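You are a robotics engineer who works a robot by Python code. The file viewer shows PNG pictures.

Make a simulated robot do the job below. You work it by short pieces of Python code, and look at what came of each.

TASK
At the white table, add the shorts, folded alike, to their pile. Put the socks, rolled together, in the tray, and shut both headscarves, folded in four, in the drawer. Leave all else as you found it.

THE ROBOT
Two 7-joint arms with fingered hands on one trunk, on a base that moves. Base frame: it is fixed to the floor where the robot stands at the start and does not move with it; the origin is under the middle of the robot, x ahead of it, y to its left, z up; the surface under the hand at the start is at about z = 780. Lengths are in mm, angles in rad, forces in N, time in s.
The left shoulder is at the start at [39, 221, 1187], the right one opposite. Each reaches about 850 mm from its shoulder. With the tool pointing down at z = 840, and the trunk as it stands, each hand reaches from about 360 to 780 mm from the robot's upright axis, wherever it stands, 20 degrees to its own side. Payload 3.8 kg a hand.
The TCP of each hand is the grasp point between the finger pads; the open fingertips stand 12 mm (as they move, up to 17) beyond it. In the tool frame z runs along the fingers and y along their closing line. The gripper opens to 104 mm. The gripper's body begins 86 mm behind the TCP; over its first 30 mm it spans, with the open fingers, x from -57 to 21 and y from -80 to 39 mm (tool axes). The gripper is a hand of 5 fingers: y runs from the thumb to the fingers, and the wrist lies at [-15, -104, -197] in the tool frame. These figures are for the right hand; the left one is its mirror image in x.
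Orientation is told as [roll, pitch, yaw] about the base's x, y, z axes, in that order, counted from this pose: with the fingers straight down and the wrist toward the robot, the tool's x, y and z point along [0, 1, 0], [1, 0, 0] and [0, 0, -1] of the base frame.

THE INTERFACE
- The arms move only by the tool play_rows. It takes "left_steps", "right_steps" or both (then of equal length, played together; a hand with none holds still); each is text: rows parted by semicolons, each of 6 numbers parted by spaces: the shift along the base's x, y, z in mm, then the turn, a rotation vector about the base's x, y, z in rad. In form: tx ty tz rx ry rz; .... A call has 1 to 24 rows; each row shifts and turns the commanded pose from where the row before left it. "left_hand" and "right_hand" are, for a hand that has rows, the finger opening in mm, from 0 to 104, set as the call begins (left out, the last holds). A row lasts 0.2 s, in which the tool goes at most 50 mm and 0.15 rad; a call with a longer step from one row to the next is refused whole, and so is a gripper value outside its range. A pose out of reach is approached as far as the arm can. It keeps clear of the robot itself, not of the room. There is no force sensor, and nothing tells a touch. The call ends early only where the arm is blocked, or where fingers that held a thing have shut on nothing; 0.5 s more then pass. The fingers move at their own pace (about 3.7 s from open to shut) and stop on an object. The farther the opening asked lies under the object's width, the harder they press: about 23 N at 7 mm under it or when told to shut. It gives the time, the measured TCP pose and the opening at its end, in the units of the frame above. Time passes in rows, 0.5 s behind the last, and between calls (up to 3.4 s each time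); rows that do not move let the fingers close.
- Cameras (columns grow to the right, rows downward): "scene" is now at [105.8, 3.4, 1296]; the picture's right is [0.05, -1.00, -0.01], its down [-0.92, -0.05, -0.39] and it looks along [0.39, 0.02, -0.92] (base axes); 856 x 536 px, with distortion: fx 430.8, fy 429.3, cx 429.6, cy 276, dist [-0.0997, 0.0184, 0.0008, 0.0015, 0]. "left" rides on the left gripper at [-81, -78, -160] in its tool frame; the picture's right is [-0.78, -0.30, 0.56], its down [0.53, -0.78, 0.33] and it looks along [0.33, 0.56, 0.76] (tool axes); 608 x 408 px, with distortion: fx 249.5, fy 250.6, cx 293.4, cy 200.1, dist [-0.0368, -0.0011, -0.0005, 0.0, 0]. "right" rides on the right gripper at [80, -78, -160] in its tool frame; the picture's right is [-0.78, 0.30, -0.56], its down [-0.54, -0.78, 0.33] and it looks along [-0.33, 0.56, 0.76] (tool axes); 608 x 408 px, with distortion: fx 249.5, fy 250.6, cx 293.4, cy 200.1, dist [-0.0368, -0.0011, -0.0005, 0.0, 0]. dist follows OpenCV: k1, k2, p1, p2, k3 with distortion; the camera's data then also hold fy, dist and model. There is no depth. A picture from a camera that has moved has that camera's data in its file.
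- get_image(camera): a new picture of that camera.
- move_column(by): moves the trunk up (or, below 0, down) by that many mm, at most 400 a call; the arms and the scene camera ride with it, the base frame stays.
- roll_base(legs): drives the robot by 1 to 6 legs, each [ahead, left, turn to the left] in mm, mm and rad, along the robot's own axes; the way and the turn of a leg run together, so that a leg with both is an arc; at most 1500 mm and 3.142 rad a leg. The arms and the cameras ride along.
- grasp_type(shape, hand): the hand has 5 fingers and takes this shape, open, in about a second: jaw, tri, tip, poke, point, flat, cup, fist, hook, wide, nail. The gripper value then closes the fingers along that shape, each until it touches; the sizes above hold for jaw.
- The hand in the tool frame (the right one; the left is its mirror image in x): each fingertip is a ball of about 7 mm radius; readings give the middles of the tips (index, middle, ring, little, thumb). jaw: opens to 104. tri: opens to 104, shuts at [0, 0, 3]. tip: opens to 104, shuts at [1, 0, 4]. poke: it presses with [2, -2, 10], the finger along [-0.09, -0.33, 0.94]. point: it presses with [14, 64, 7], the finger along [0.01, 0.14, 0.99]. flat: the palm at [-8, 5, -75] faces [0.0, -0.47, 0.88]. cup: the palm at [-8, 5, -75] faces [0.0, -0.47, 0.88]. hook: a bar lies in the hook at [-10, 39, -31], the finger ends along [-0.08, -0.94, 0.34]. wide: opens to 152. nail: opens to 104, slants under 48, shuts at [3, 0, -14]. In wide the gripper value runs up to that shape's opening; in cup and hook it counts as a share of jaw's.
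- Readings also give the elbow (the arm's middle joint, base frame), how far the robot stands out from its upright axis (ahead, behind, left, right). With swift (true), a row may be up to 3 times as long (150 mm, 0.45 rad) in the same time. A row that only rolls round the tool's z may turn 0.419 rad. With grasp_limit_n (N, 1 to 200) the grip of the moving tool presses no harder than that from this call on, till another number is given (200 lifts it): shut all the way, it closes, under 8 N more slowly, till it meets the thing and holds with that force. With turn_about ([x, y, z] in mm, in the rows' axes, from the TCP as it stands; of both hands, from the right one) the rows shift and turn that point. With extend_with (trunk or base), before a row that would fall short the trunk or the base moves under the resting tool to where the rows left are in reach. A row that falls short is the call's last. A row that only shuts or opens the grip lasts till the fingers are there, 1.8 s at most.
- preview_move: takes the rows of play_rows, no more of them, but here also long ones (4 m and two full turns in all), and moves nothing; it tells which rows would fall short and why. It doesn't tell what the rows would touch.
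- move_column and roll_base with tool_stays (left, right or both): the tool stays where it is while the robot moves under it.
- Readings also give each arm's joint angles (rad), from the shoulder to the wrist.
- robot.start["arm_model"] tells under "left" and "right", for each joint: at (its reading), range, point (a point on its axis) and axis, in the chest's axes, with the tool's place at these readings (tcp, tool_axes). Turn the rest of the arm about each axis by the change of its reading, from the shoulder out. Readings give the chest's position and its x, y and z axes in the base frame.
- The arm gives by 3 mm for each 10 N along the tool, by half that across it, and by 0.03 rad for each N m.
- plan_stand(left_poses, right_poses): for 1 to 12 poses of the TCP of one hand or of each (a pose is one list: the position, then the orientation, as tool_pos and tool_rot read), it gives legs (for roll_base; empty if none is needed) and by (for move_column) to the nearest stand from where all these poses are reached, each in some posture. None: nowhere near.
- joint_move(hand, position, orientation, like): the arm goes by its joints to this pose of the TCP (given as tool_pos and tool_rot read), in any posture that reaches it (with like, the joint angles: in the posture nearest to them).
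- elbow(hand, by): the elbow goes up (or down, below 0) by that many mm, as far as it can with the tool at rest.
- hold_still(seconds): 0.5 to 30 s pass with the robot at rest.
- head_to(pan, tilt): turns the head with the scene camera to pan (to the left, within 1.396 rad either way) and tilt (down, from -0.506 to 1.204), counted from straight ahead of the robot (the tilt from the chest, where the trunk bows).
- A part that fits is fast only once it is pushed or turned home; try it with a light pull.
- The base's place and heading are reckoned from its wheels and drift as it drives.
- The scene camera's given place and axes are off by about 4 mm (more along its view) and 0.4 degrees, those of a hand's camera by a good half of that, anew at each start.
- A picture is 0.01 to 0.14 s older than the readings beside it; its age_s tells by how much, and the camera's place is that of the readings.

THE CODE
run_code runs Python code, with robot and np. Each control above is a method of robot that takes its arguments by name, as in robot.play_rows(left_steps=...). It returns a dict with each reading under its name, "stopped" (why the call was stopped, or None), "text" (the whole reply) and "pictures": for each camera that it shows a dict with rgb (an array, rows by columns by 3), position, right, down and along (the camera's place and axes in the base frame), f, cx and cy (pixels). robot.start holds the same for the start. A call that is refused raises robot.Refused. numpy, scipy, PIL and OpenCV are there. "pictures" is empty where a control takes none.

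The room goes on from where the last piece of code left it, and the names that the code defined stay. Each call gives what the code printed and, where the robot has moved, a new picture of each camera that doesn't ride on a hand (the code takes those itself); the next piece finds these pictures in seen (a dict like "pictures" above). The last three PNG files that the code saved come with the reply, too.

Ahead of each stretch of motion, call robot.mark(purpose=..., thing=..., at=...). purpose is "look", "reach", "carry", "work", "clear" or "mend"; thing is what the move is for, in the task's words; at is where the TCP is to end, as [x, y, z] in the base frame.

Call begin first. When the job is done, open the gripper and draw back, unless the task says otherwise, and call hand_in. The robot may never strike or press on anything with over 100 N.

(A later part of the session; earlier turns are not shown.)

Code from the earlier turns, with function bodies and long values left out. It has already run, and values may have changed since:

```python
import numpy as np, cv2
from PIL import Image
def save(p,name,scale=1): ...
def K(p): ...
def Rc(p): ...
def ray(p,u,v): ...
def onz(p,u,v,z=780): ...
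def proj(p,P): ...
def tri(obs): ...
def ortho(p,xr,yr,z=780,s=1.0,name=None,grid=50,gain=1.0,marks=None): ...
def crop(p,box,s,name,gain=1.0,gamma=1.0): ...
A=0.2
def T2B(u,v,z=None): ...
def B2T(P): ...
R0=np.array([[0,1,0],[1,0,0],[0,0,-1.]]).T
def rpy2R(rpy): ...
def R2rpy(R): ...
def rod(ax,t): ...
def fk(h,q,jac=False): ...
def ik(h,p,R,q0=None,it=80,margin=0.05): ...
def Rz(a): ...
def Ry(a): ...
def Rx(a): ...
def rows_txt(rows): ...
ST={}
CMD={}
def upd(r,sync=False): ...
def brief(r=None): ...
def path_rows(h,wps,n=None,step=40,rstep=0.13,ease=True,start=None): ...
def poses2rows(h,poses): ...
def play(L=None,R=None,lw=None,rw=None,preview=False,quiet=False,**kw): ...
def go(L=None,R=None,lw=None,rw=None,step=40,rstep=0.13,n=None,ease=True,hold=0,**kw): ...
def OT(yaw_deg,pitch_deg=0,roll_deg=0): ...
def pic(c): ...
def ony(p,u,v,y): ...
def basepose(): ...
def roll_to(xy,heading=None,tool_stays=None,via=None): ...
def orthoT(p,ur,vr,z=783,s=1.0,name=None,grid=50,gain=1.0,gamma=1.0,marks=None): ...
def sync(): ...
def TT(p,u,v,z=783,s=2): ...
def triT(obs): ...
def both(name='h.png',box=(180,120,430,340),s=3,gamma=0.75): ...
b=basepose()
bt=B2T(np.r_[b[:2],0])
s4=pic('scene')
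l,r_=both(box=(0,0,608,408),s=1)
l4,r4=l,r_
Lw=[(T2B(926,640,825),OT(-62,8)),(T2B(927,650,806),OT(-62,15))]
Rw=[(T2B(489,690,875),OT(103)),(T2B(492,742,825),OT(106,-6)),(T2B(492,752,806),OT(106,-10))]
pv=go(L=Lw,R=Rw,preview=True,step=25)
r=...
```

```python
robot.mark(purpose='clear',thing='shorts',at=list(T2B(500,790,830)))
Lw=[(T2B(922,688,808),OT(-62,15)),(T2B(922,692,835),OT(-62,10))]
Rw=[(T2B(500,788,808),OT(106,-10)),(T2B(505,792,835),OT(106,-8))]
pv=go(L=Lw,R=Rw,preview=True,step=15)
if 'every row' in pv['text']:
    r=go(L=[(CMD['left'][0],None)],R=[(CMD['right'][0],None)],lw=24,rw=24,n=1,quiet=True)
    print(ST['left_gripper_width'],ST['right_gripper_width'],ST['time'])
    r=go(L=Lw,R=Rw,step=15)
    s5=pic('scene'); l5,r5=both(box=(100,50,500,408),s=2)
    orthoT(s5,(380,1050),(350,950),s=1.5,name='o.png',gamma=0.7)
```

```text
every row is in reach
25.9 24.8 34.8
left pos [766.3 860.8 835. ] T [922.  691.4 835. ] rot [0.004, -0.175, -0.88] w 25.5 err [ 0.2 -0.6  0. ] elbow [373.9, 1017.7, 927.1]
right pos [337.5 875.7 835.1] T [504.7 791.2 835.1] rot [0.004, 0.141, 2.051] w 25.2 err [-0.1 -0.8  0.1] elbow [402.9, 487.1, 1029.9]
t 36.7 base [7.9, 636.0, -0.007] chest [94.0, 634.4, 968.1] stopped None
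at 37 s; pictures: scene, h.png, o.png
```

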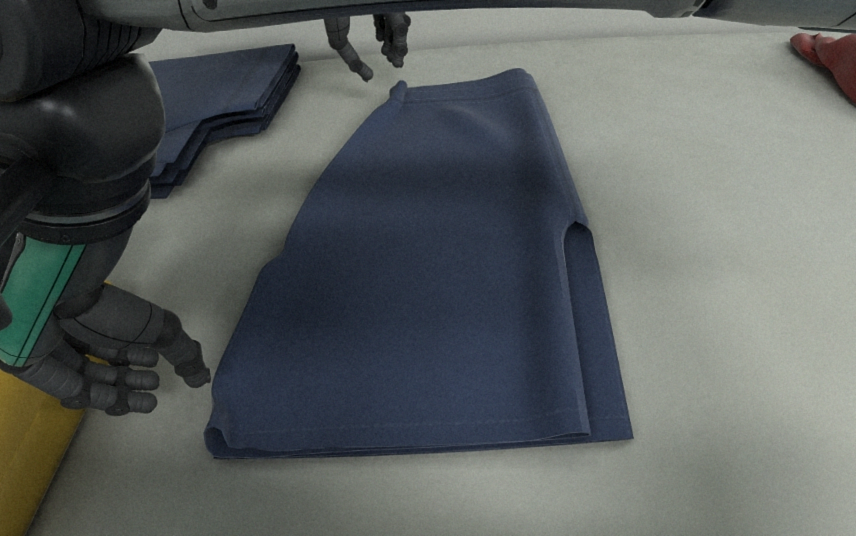

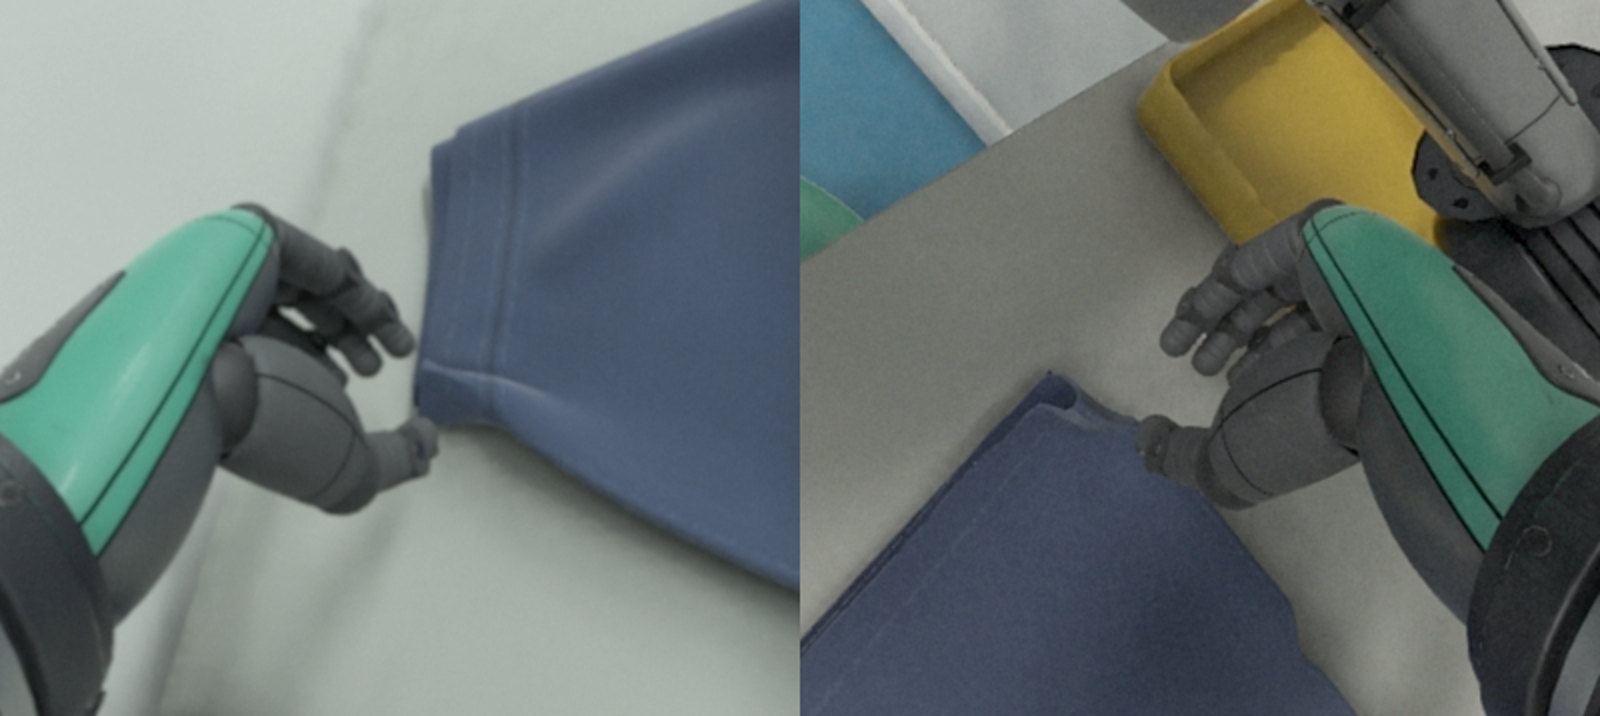

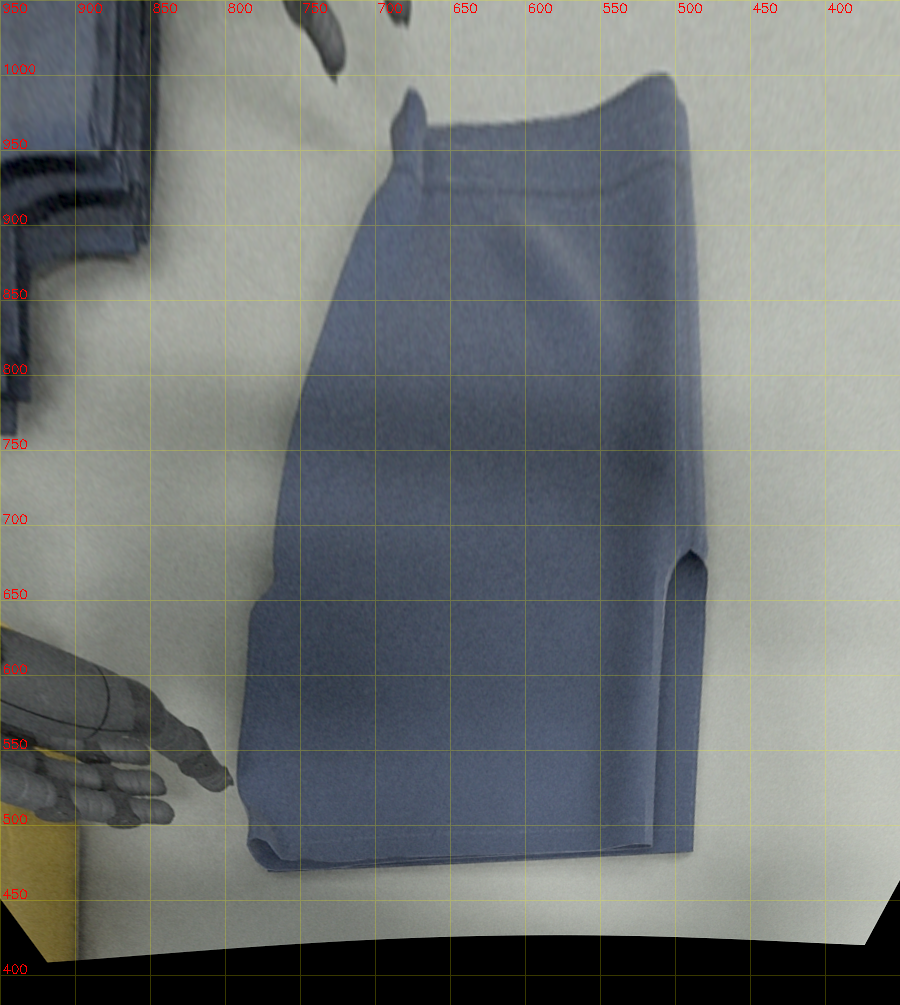

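```python
crop(s5,(185,400,285,475),10,'c1.png',gain=1.6,gamma=0.7)
crop(s5,(360,55,560,130),6,'c2.png',gain=1.4,gamma=0.7)
crop(r5,(190,210,290,290),9,'c3.png',gain=1.6,gamma=0.7)
```

```text
at 37 s; pictures: c1.png, c2.png, c3.png
```

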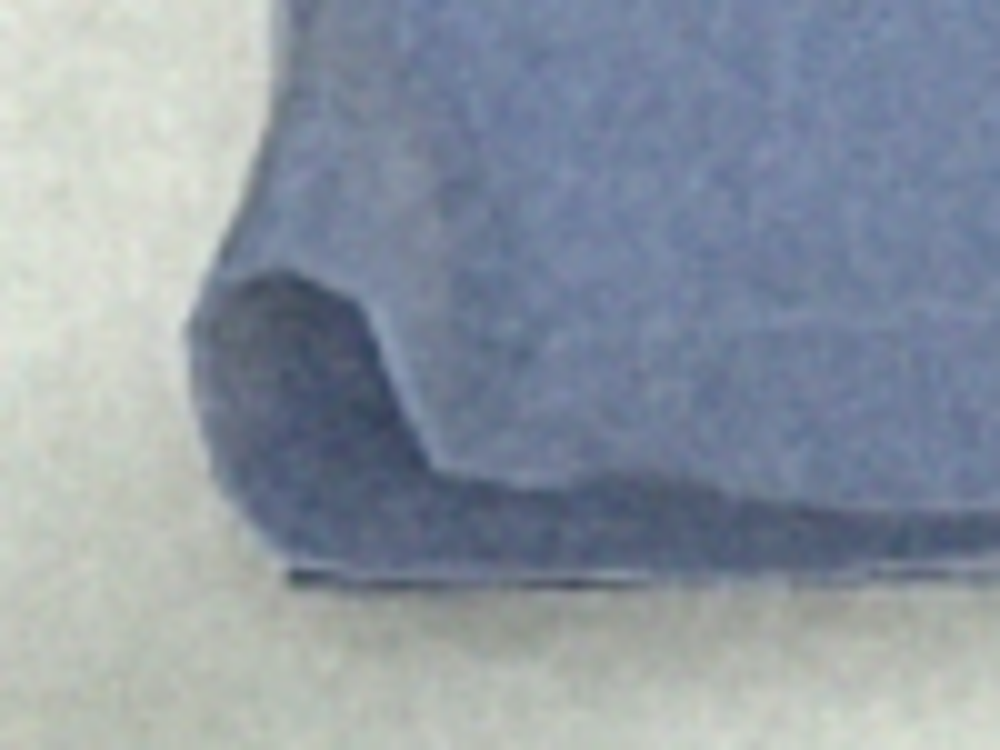

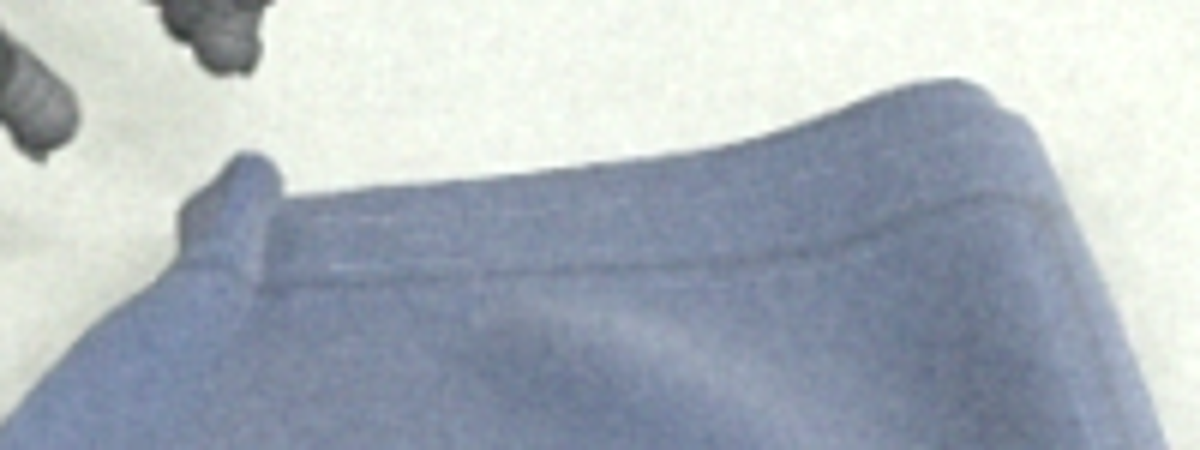

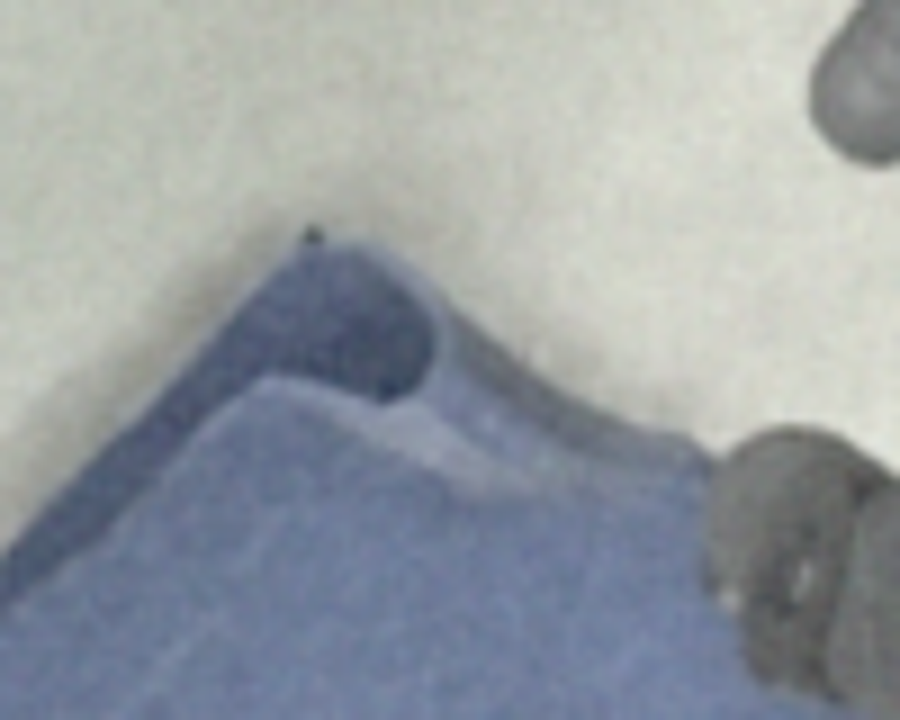

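```python
def RB(x,y,z):
    b=basepose(); return np.r_[b[:2],0]+Rz(b[2])@np.array([x,y,z],float)
def ORB(yaw,pitch=0,roll=0):
    return Rz(basepose()[2]-A)@OT(yaw,pitch,roll)
robot.mark(purpose='reach',thing='shorts',at=list(T2B(935,590,795)))
Lw=[(RB(750,72,865),ORB(-35,-5))]
Rw=[(RB(420,60,880),ORB(95)),(RB(600,-60,880),ORB(60)),(RB(750,-72,865),ORB(35,-5))]
pv=go(L=Lw,R=Rw,preview=True)
if 'every row' in pv['text']:
    r=go(L=Lw,R=Rw,lw=62,rw=62)
    r=roll_to(T2B(165,590),heading=A); sync()
    r=robot.head_to(pan=0.0,tilt=0.45); upd(r)
    s6=pic('scene'); l6,r6=both(box=(100,50,500,408),s=2)
    orthoT(s6,(380,1050),(350,950),z=790,s=1.5,name='o.png',gamma=0.7)
```

```text
every row is in reach
left pos [758.3 701.3 864.9] T [882.5 536.7 864.9] rot [0.002, 0.089, -0.618] w 60.9 err [-0.1 -1.4 -0.1] elbow [418.1, 913.0, 978.1]
right pos [756.9 557.9 865.3] T [852.7 396.4 865.3] rot [0.002, 0.089, 0.607] w 61.6 err [-0.5 -0.9  0.3] elbow [406.0, 344.2, 1022.0]
t 40.4 base [7.9, 636.0, -0.007] chest [93.8, 634.3, 967.9] stopped None
left pos [765.8 829.8 864. ] T [915.4 661.1 864. ] rot [0.002, 0.089, -0.41] w 60.9 err [-1.9  3.1 -1. ] elbow [387.9, 967.0, 977.9]
right pos [793.9 689.5 864.4] T [915.1 518.  864.4] rot [0.002, 0.088, 0.815] w 61.6 err [-2.6  3.9 -0.6] elbow [493.8, 407.8, 1022.1]
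t 42.0 base [47.2, 606.4, 0.201] chest [129.6, 627.2, 967.7] stopped None
at 43 s; pictures: scene, h.png, o.png
```

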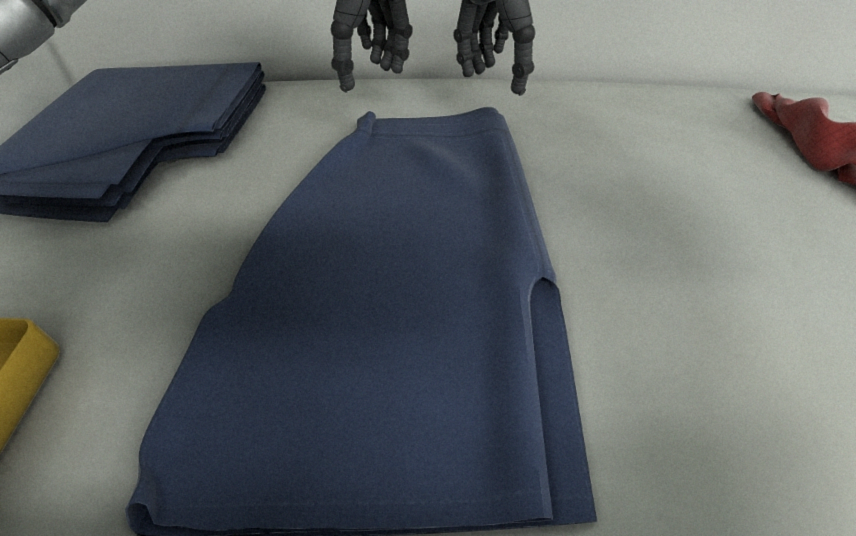

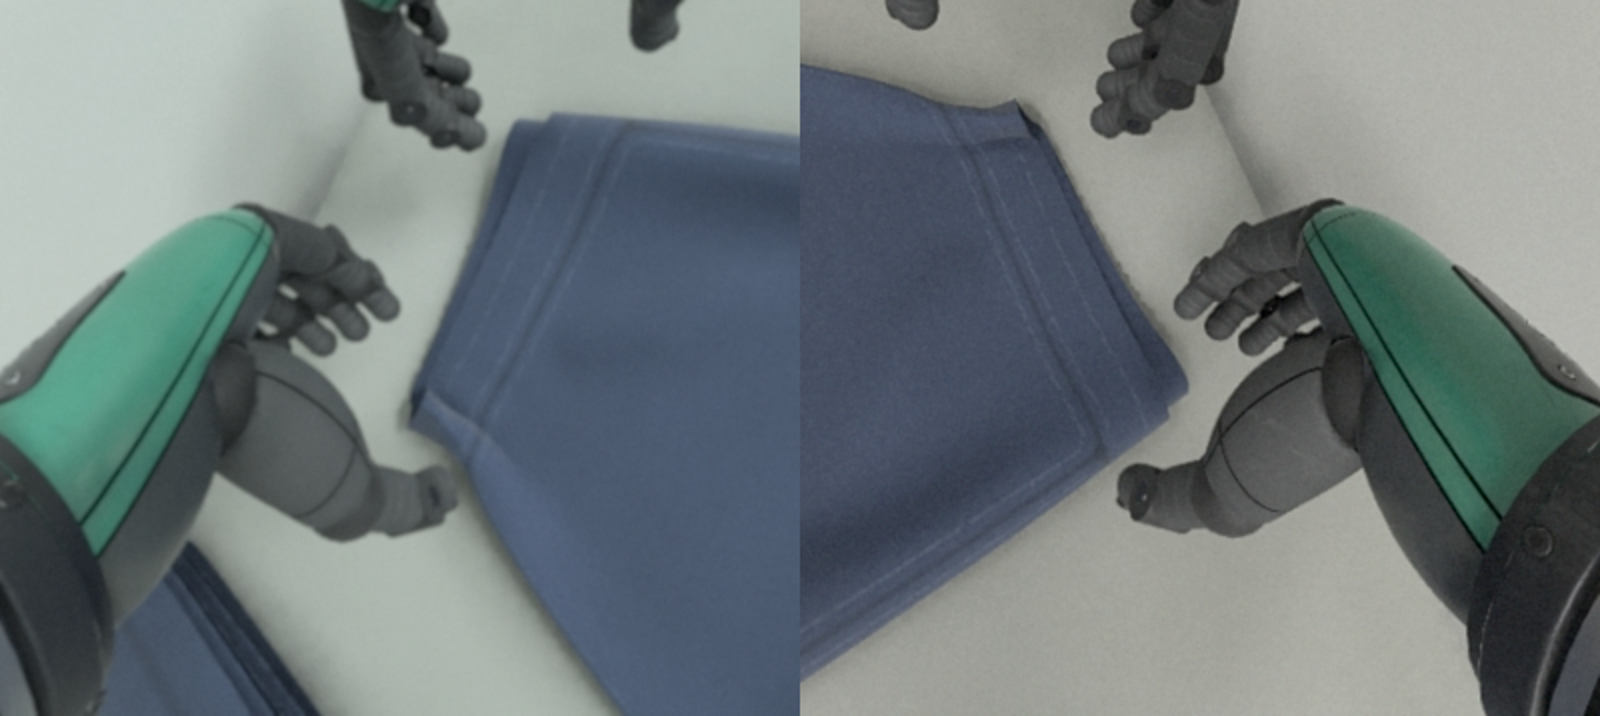

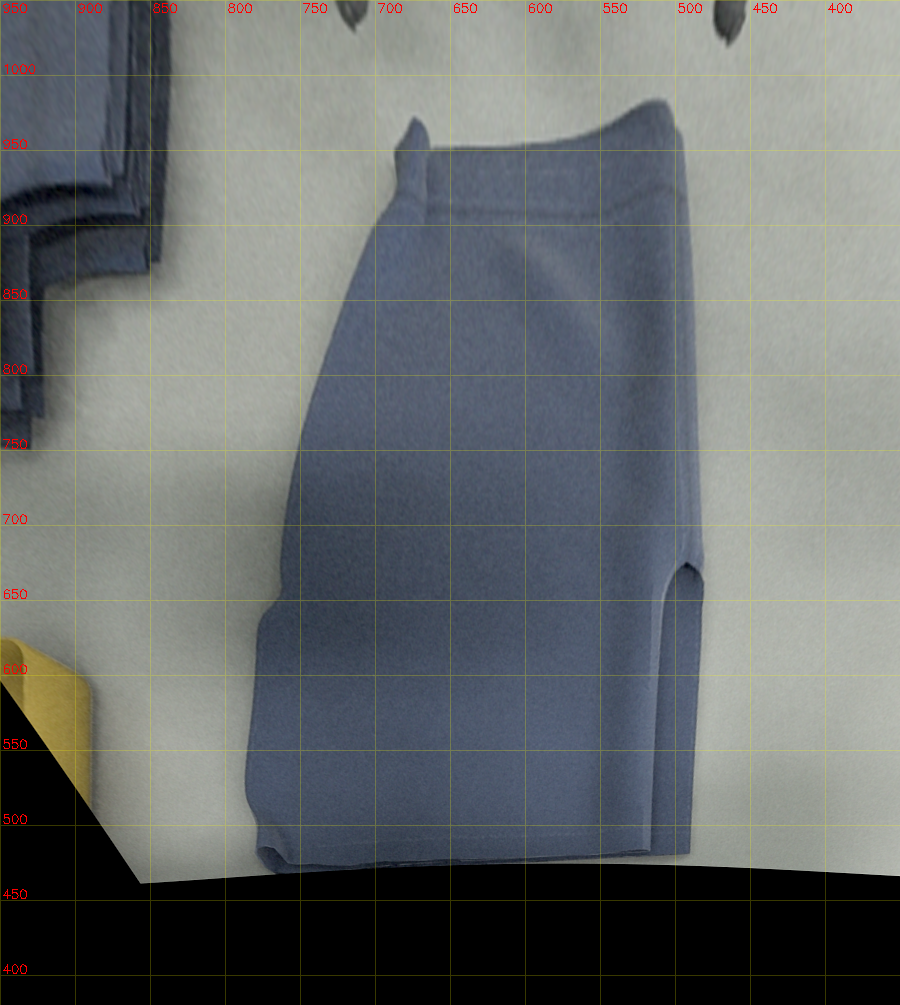

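```python
def hp(u,v,right=False,box=(100,50,500,408),s=2):
    if right: u-= (box[2]-box[0])*s
    return box[0]+u/s, box[1]+v/s
print(triT([(l6,*hp(514,122)),(r6,*hp(1188,388,True))]))
print(triT([(l6,*hp(551,114)),(r6,*hp(1168,417,True))]))
print(triT([(l6,*hp(410,428)),(r6,*hp(1017,100,True))]))
print(triT([(l6,*hp(468,462)),(r6,*hp(945,107,True))]))
a=orthoT(l6,(800,1020),(440,740),z=792,s=2.5,gamma=0.7,grid=25); b=orthoT(r6,(800,1020),(440,740),z=792,s=2.5,gamma=0.7,grid=25)
Image.fromarray(np.hstack([a,b])).save('o.png')
```

```text
(array([970.9, 503. , 783.1]), array([0.3, 0.3]))
(array([950.4, 495.2, 784. ]), array([0.5, 0.5]))
(array([939. , 683. , 800.4]), array([2.2, 2.2]))
(array([899.4, 679.2, 809.3]), array([1.3, 1.3]))
at 43 s; pictures: o.png
```

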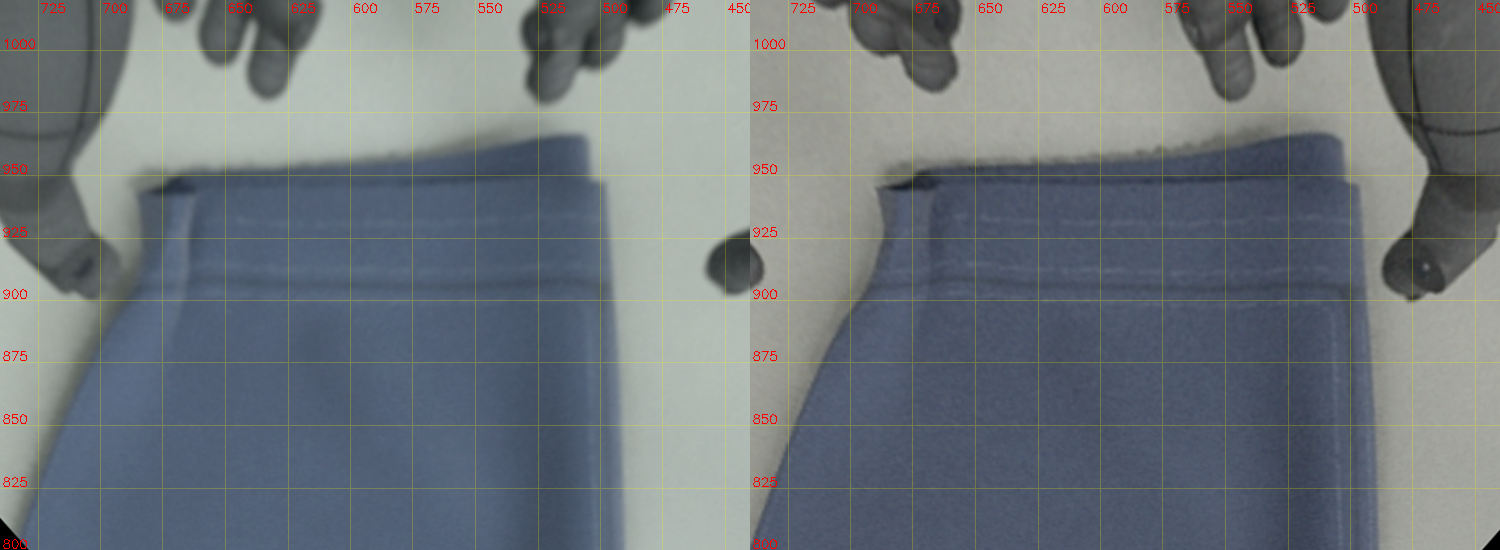

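```python
Lw=[(T2B(932,650,835),OT(-35,-3)),(T2B(932,650,789),None)]
Rw=[(T2B(940,530,835),OT(35,-3)),(T2B(940,530,789),None)]
pv=go(L=Lw,R=Rw,preview=True,step=20)
if 'every row' in pv['text']:
    r=go(L=Lw,R=Rw,step=20)
    l,r_=both('h0.png')
    if not r['stopped']:
        r=go(L=[(CMD['left'][0],None)],R=[(CMD['right'][0],None)],lw=0,rw=0,n=1,hold=10)
        print(ST['left_fingertips'],ST['right_fingertips'])
        l,r_=both(box=(150,80,450,340))
```

```text
every row is in reach
left pos [783.  822.  790.5] T [930.7 650.1 790.5] rot [0.002, 0.051, -0.41] w 60.9 err [-1.3 -0.2  1.5] elbow [391.0, 963.0, 940.1]
right pos [815.4 706.5 795.3] T [939.5 530.4 795.3] rot [0.002, 0.047, 0.815] w 61.2 err [-0.6  0.3  6.3] elbow [501.0, 427.1, 983.2]
t 44.8 base [47.3, 606.3, 0.201] chest [127.6, 627.0, 968.3] stopped None
left pos [783.  821.1 792.8] T [930.5 649.2 792.8] rot [0.002, 0.049, -0.41] w 0.0 err [-1.3 -1.1  3.8] elbow [391.0, 963.0, 940.1]
right pos [814.7 706.5 795.6] T [938.8 530.6 795.6] rot [0.0, 0.055, 0.815] w 0.0 err [-1.3  0.3  6.6] elbow [501.0, 428.0, 982.9]
t 50.6 base [47.3, 606.3, 0.201] chest [127.5, 626.8, 968.0] stopped None
[[-7.7, 6.2, 4.7], [13.1, 0.5, 4.9], [27.7, -0.1, 0.3], [41.8, 1.8, -11.7], [-2.3, -9.7, 2.4]] [[5.7, -1.1, 2.6], [-9.8, -2.0, 2.6], [-27.1, -1.9, 0.3], [-42.2, 2.2, -12.2], [2.4, -17.2, 2.6]]
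at 51 s; pictures: scene, h0.png, h.png
```

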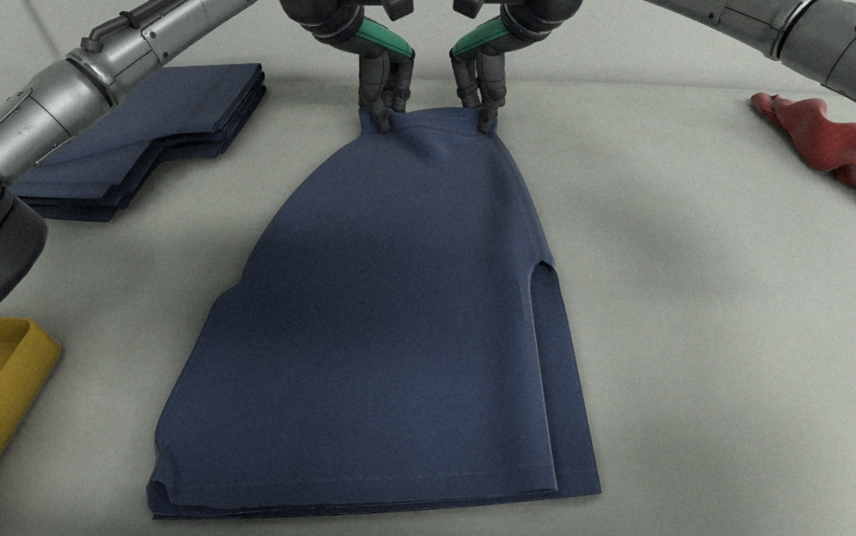

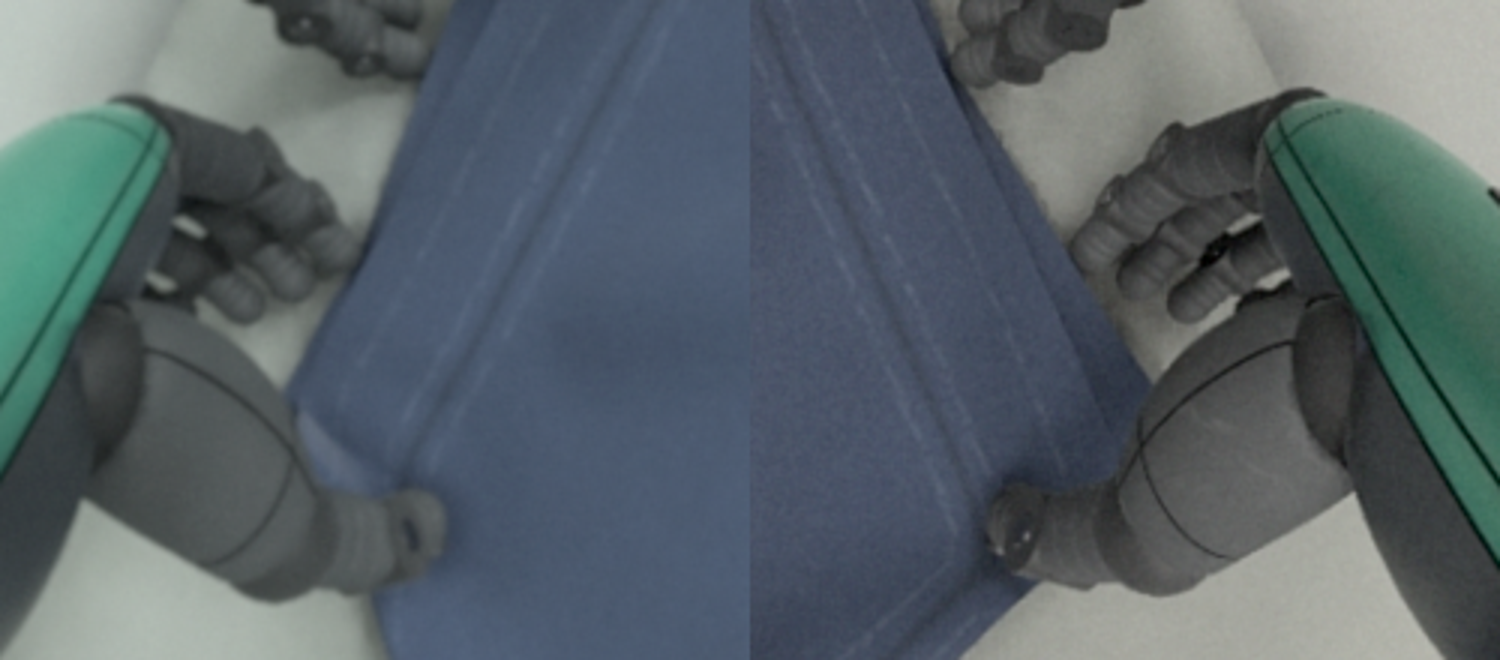

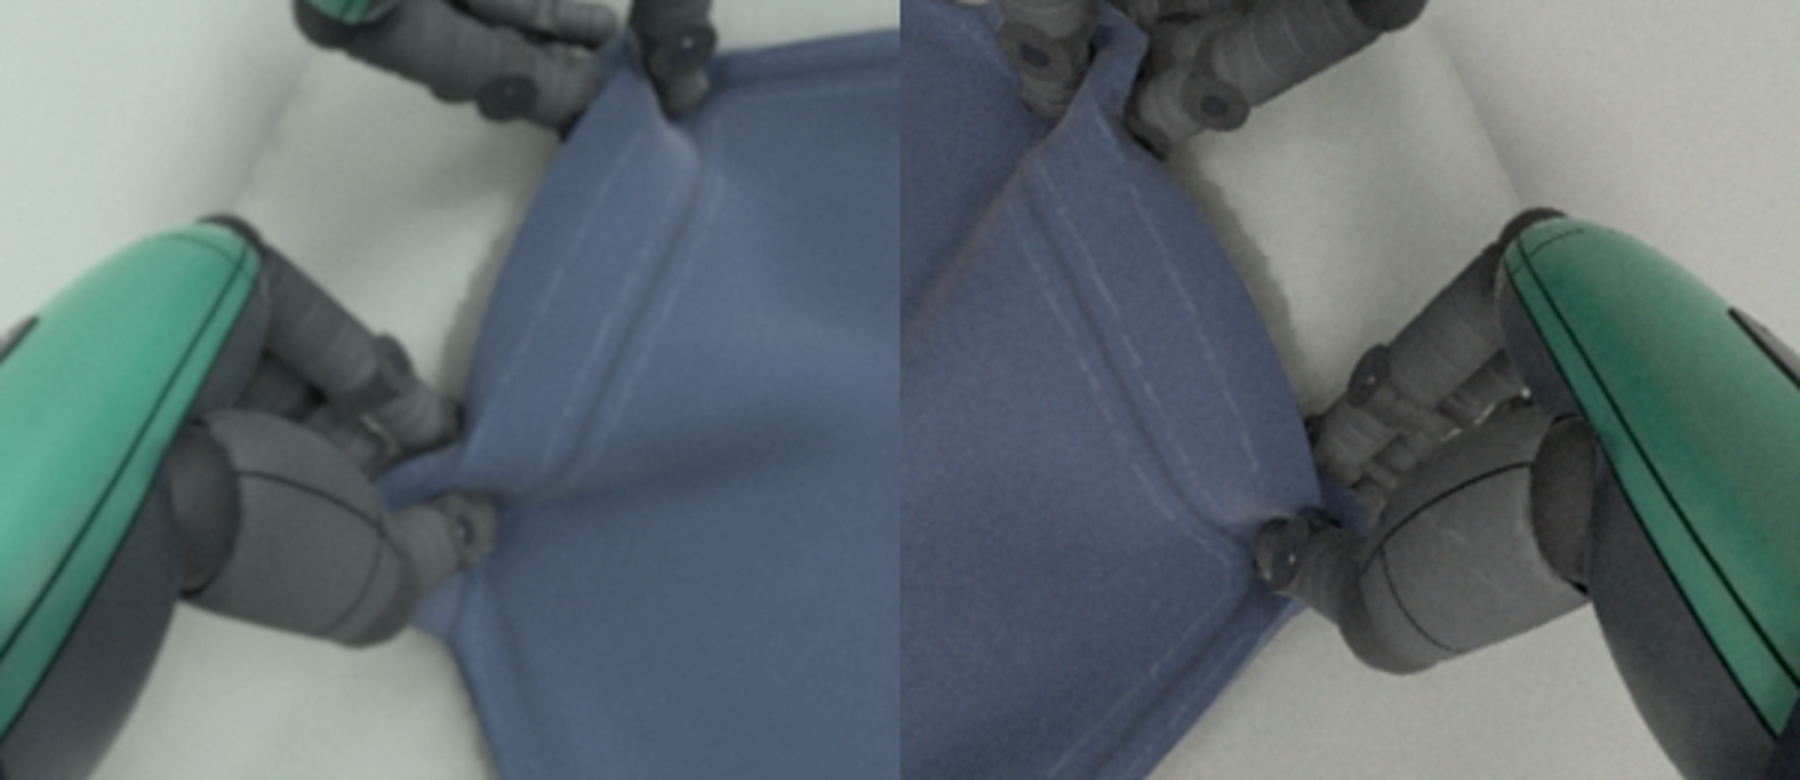

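```python
s7=pic('scene'); print(TT(s7,600,493,782,1),TT(s7,153,519,782,1),TT(s7,557,489,786,1))
robot.mark(purpose='work',thing='shorts',at=list(T2B(520,585,815)))
r=go(L=[(T2B(922,655,830),None),(T2B(880,658,900),None)],R=[(T2B(928,526,830),None),(T2B(885,520,900),None)],step=25)
l,r_=both(box=(100,20,560,408),s=2)
```

```text
[498. 481. 782.] [477. 765. 782.] [500. 510. 786.]
left pos [732.1 815.5 901.8] T [879.5 653.8 901.8] rot [-0.003, 0.046, -0.414] w 0.0 err [ 0.4 -4.2  1.8] elbow [373.1, 997.0, 981.9]
right pos [762.6 688.8 899. ] T [884.2 523.6 899. ] rot [-0.002, 0.053, 0.817] w 0.0 err [-1.5  3.3 -1. ] elbow [486.9, 375.1, 1038.0]
t 52.5 base [47.3, 606.3, 0.201] chest [129.4, 627.2, 967.9] stopped None
at 53 s; pictures: scene, h.png
```

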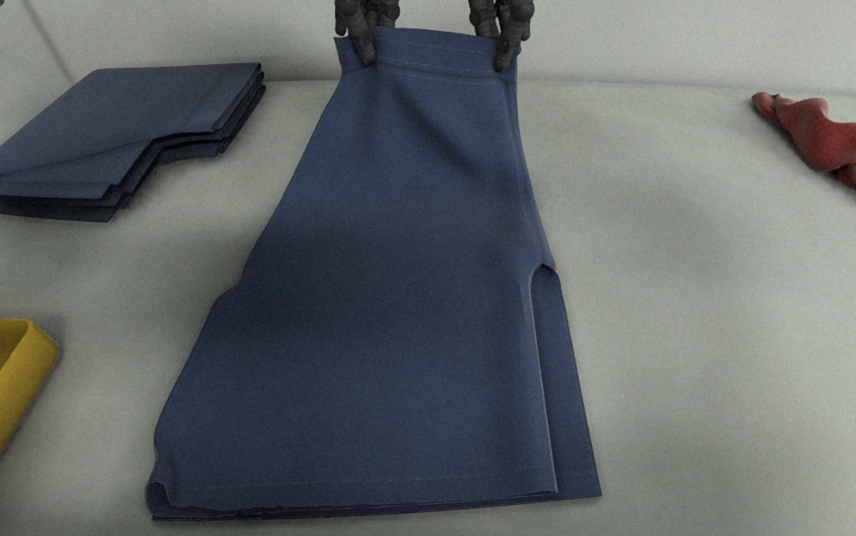

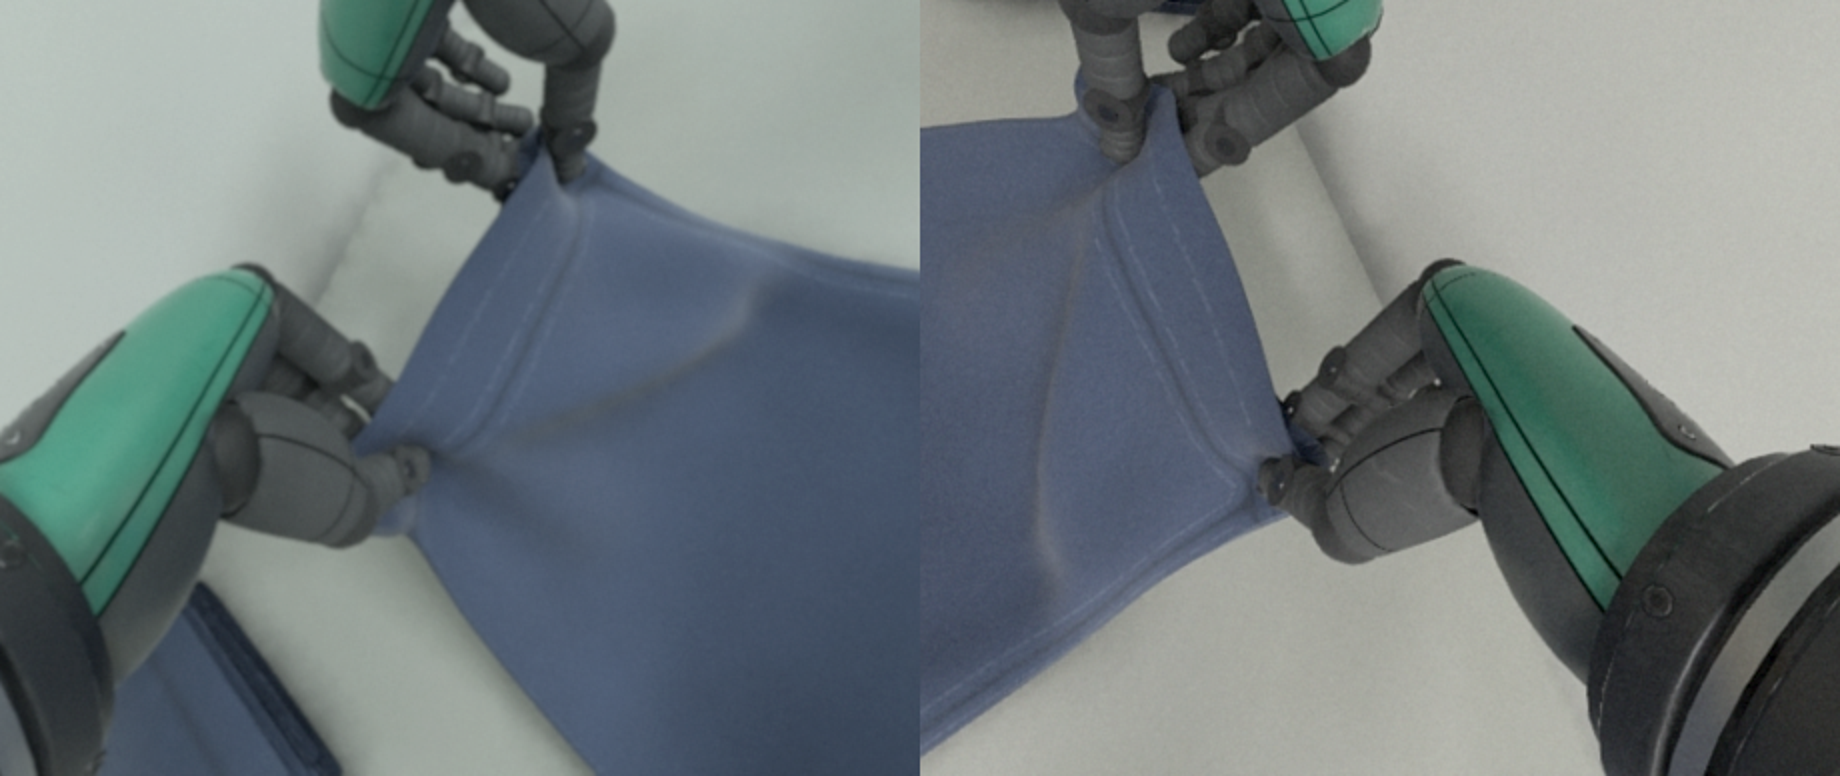

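```python
r=go(L=[(T2B(850,651,925),None),(T2B(785,648,950),None)],R=[(T2B(855,524,925),None),(T2B(792,521,950),None)],step=30)
b=B2T(np.r_[basepose()[:2],0])
r=roll_to(T2B(b[0]-135,b[1])); sync()
s8=pic('scene'); print(TT(s8,600,493,782,1))
l,r_=both(box=(100,20,560,408),s=2)
```

```text
left pos [640.2 789.8 950.5] T [784.3 646.9 950.5] rot [0.0, 0.049, -0.412] w 0.0 err [-0.4 -1.2  0.5] elbow [343.9, 1036.1, 996.9]
right pos [672.  668.7 949. ] T [791.5 521.9 949. ] rot [-0.004, 0.051, 0.817] w 0.0 err [-0.7  0.7 -1. ] elbow [459.8, 314.0, 1065.8]
t 55.0 base [47.3, 606.3, 0.201] chest [129.5, 627.1, 967.4] stopped None
left pos [510.  763.2 950. ] T [651.5 646.7 950. ] rot [-0.004, 0.052, -0.414] w 0.0 err [ 0.5 -1.1  0. ] elbow [213.0, 1009.0, 997.0]
right pos [541.9 641.8 948.7] T [658.6 521.3 948.7] rot [-0.001, 0.054, 0.815] w 0.0 err [ 1.   0.8 -1.3] elbow [329.0, 288.0, 1066.1]
t 57.1 base [-84.9, 583.1, 0.195] chest [-0.8, 600.6, 967.3] stopped None
[365. 482. 782.]
at 58 s; pictures: scene, h.png
```

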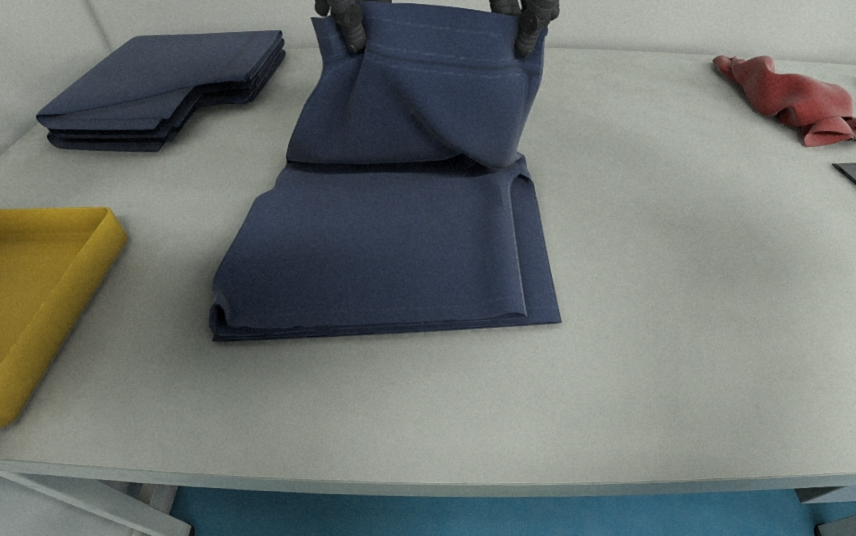

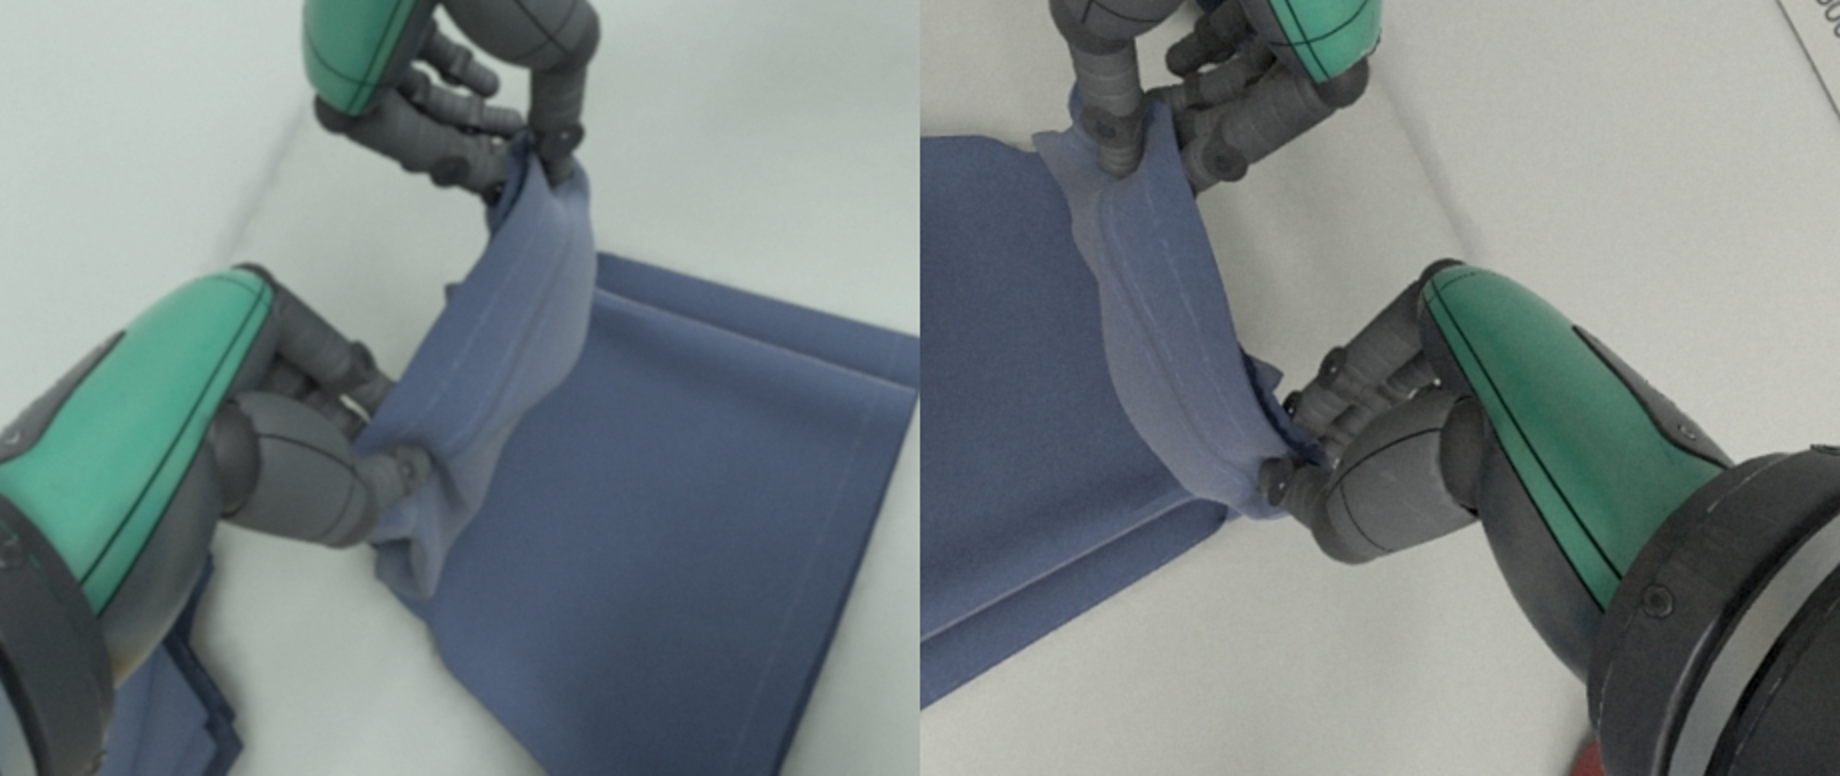

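```python
print(TT(s8,561,322,782,1),TT(s8,213,341,782,1))
def OW(yaw,tu=0,tv=0,pitch=0):
    """yaw rel. table, then fingers lean toward +u by tu deg, toward +v by tv deg"""
    return Rz(A)@Ry(-np.radians(tu))@Rx(np.radians(tv))@Rz(np.radians(yaw))@Ry(-np.radians(pitch))@R0
Lw=[(T2B(570,642,900),OW(-35,12)),(T2B(525,640,845),OW(-35,22)),(T2B(514,640,818),OW(-35,25))]
Rw=[(T2B(578,516,900),OW(35,12)),(T2B(534,514,845),OW(35,22)),(T2B(523,514,818),OW(35,25))]
pv=go(L=Lw,R=Rw,preview=True,step=25)
if 'every row' in pv['text']:
    r=go(L=Lw,R=Rw,step=25)
    s9=pic('scene'); l,r_=both(box=(100,20,560,408),s=2)
    orthoT(s9,(380,850),(350,950),z=790,s=2,name='o.png',gamma=0.7)
```

```text
[499. 482. 782.] [478. 766. 782.]
left hand would fall short: row 8, 9 (row 8: joint 4 at its end (1 is at the shoulder); short by 16.0 mm and 0.035 rad; the last pose is in reach with the trunk moved by 50.0 mm; with extend_with the robot looks for a place from which the rows are in reach)
right hand would fall short: row 8, 9 (row 8: joint 4 at its end (1 is at the shoulder); short by 17.0 mm and 0.035 rad; the last pose is in reach with the trunk moved by 50.0 mm; with extend_with the robot looks for a place from which the rows are in reach)
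at 58 s; pictures: scene
```

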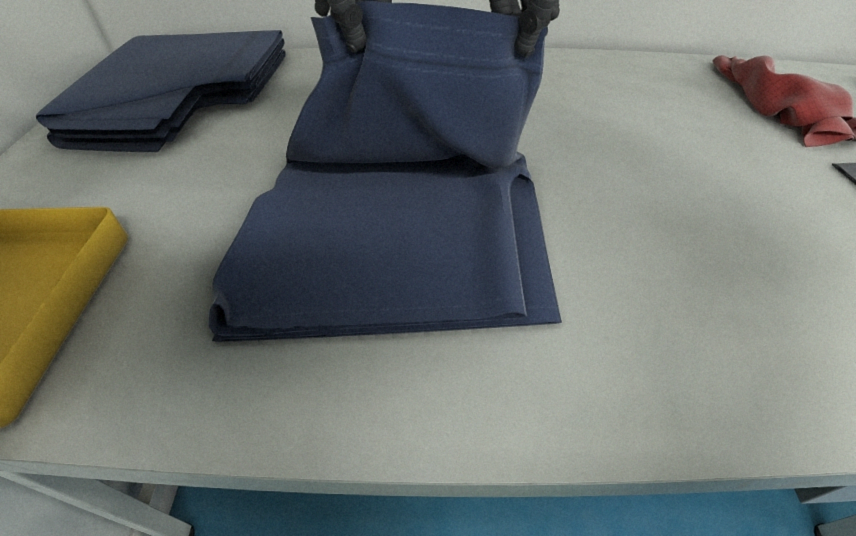

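```python
Lw=[(T2B(570,642,900),OW(-35,5)),(T2B(525,640,845),OW(-35,10)),(T2B(514,640,818),OW(-35,12))]
Rw=[(T2B(578,516,900),OW(35,5)),(T2B(534,514,845),OW(35,10)),(T2B(523,514,818),OW(35,12))]
pv=go(L=Lw,R=Rw,preview=True,step=25)
if 'every row' in pv['text']:
    r=go(L=Lw,R=Rw,step=25)
    s9=pic('scene'); l,r_=both(box=(100,20,560,408),s=2)
    orthoT(s9,(380,850),(350,950),z=790,s=2,name='o.png',gamma=0.7)
```

```text
every row is in reach
left pos [376.  729.  818.9] T [513.3 639.8 818.9] rot [0.122, -0.18, -0.421] w 0.0 err [-0.6 -0.4  0.9] elbow [132.8, 1079.9, 932.1]
right pos [408.9 608.3 818.4] T [521.6 514.9 818.4] rot [-0.12, -0.171, 0.822] w 0.0 err [-1.6  0.6  0.4] elbow [279.9, 186.1, 1012.0]
t 60.0 base [-84.9, 583.2, 0.195] chest [-1.6, 600.7, 967.4] stopped None
at 60 s; pictures: scene, h.png, o.png
```

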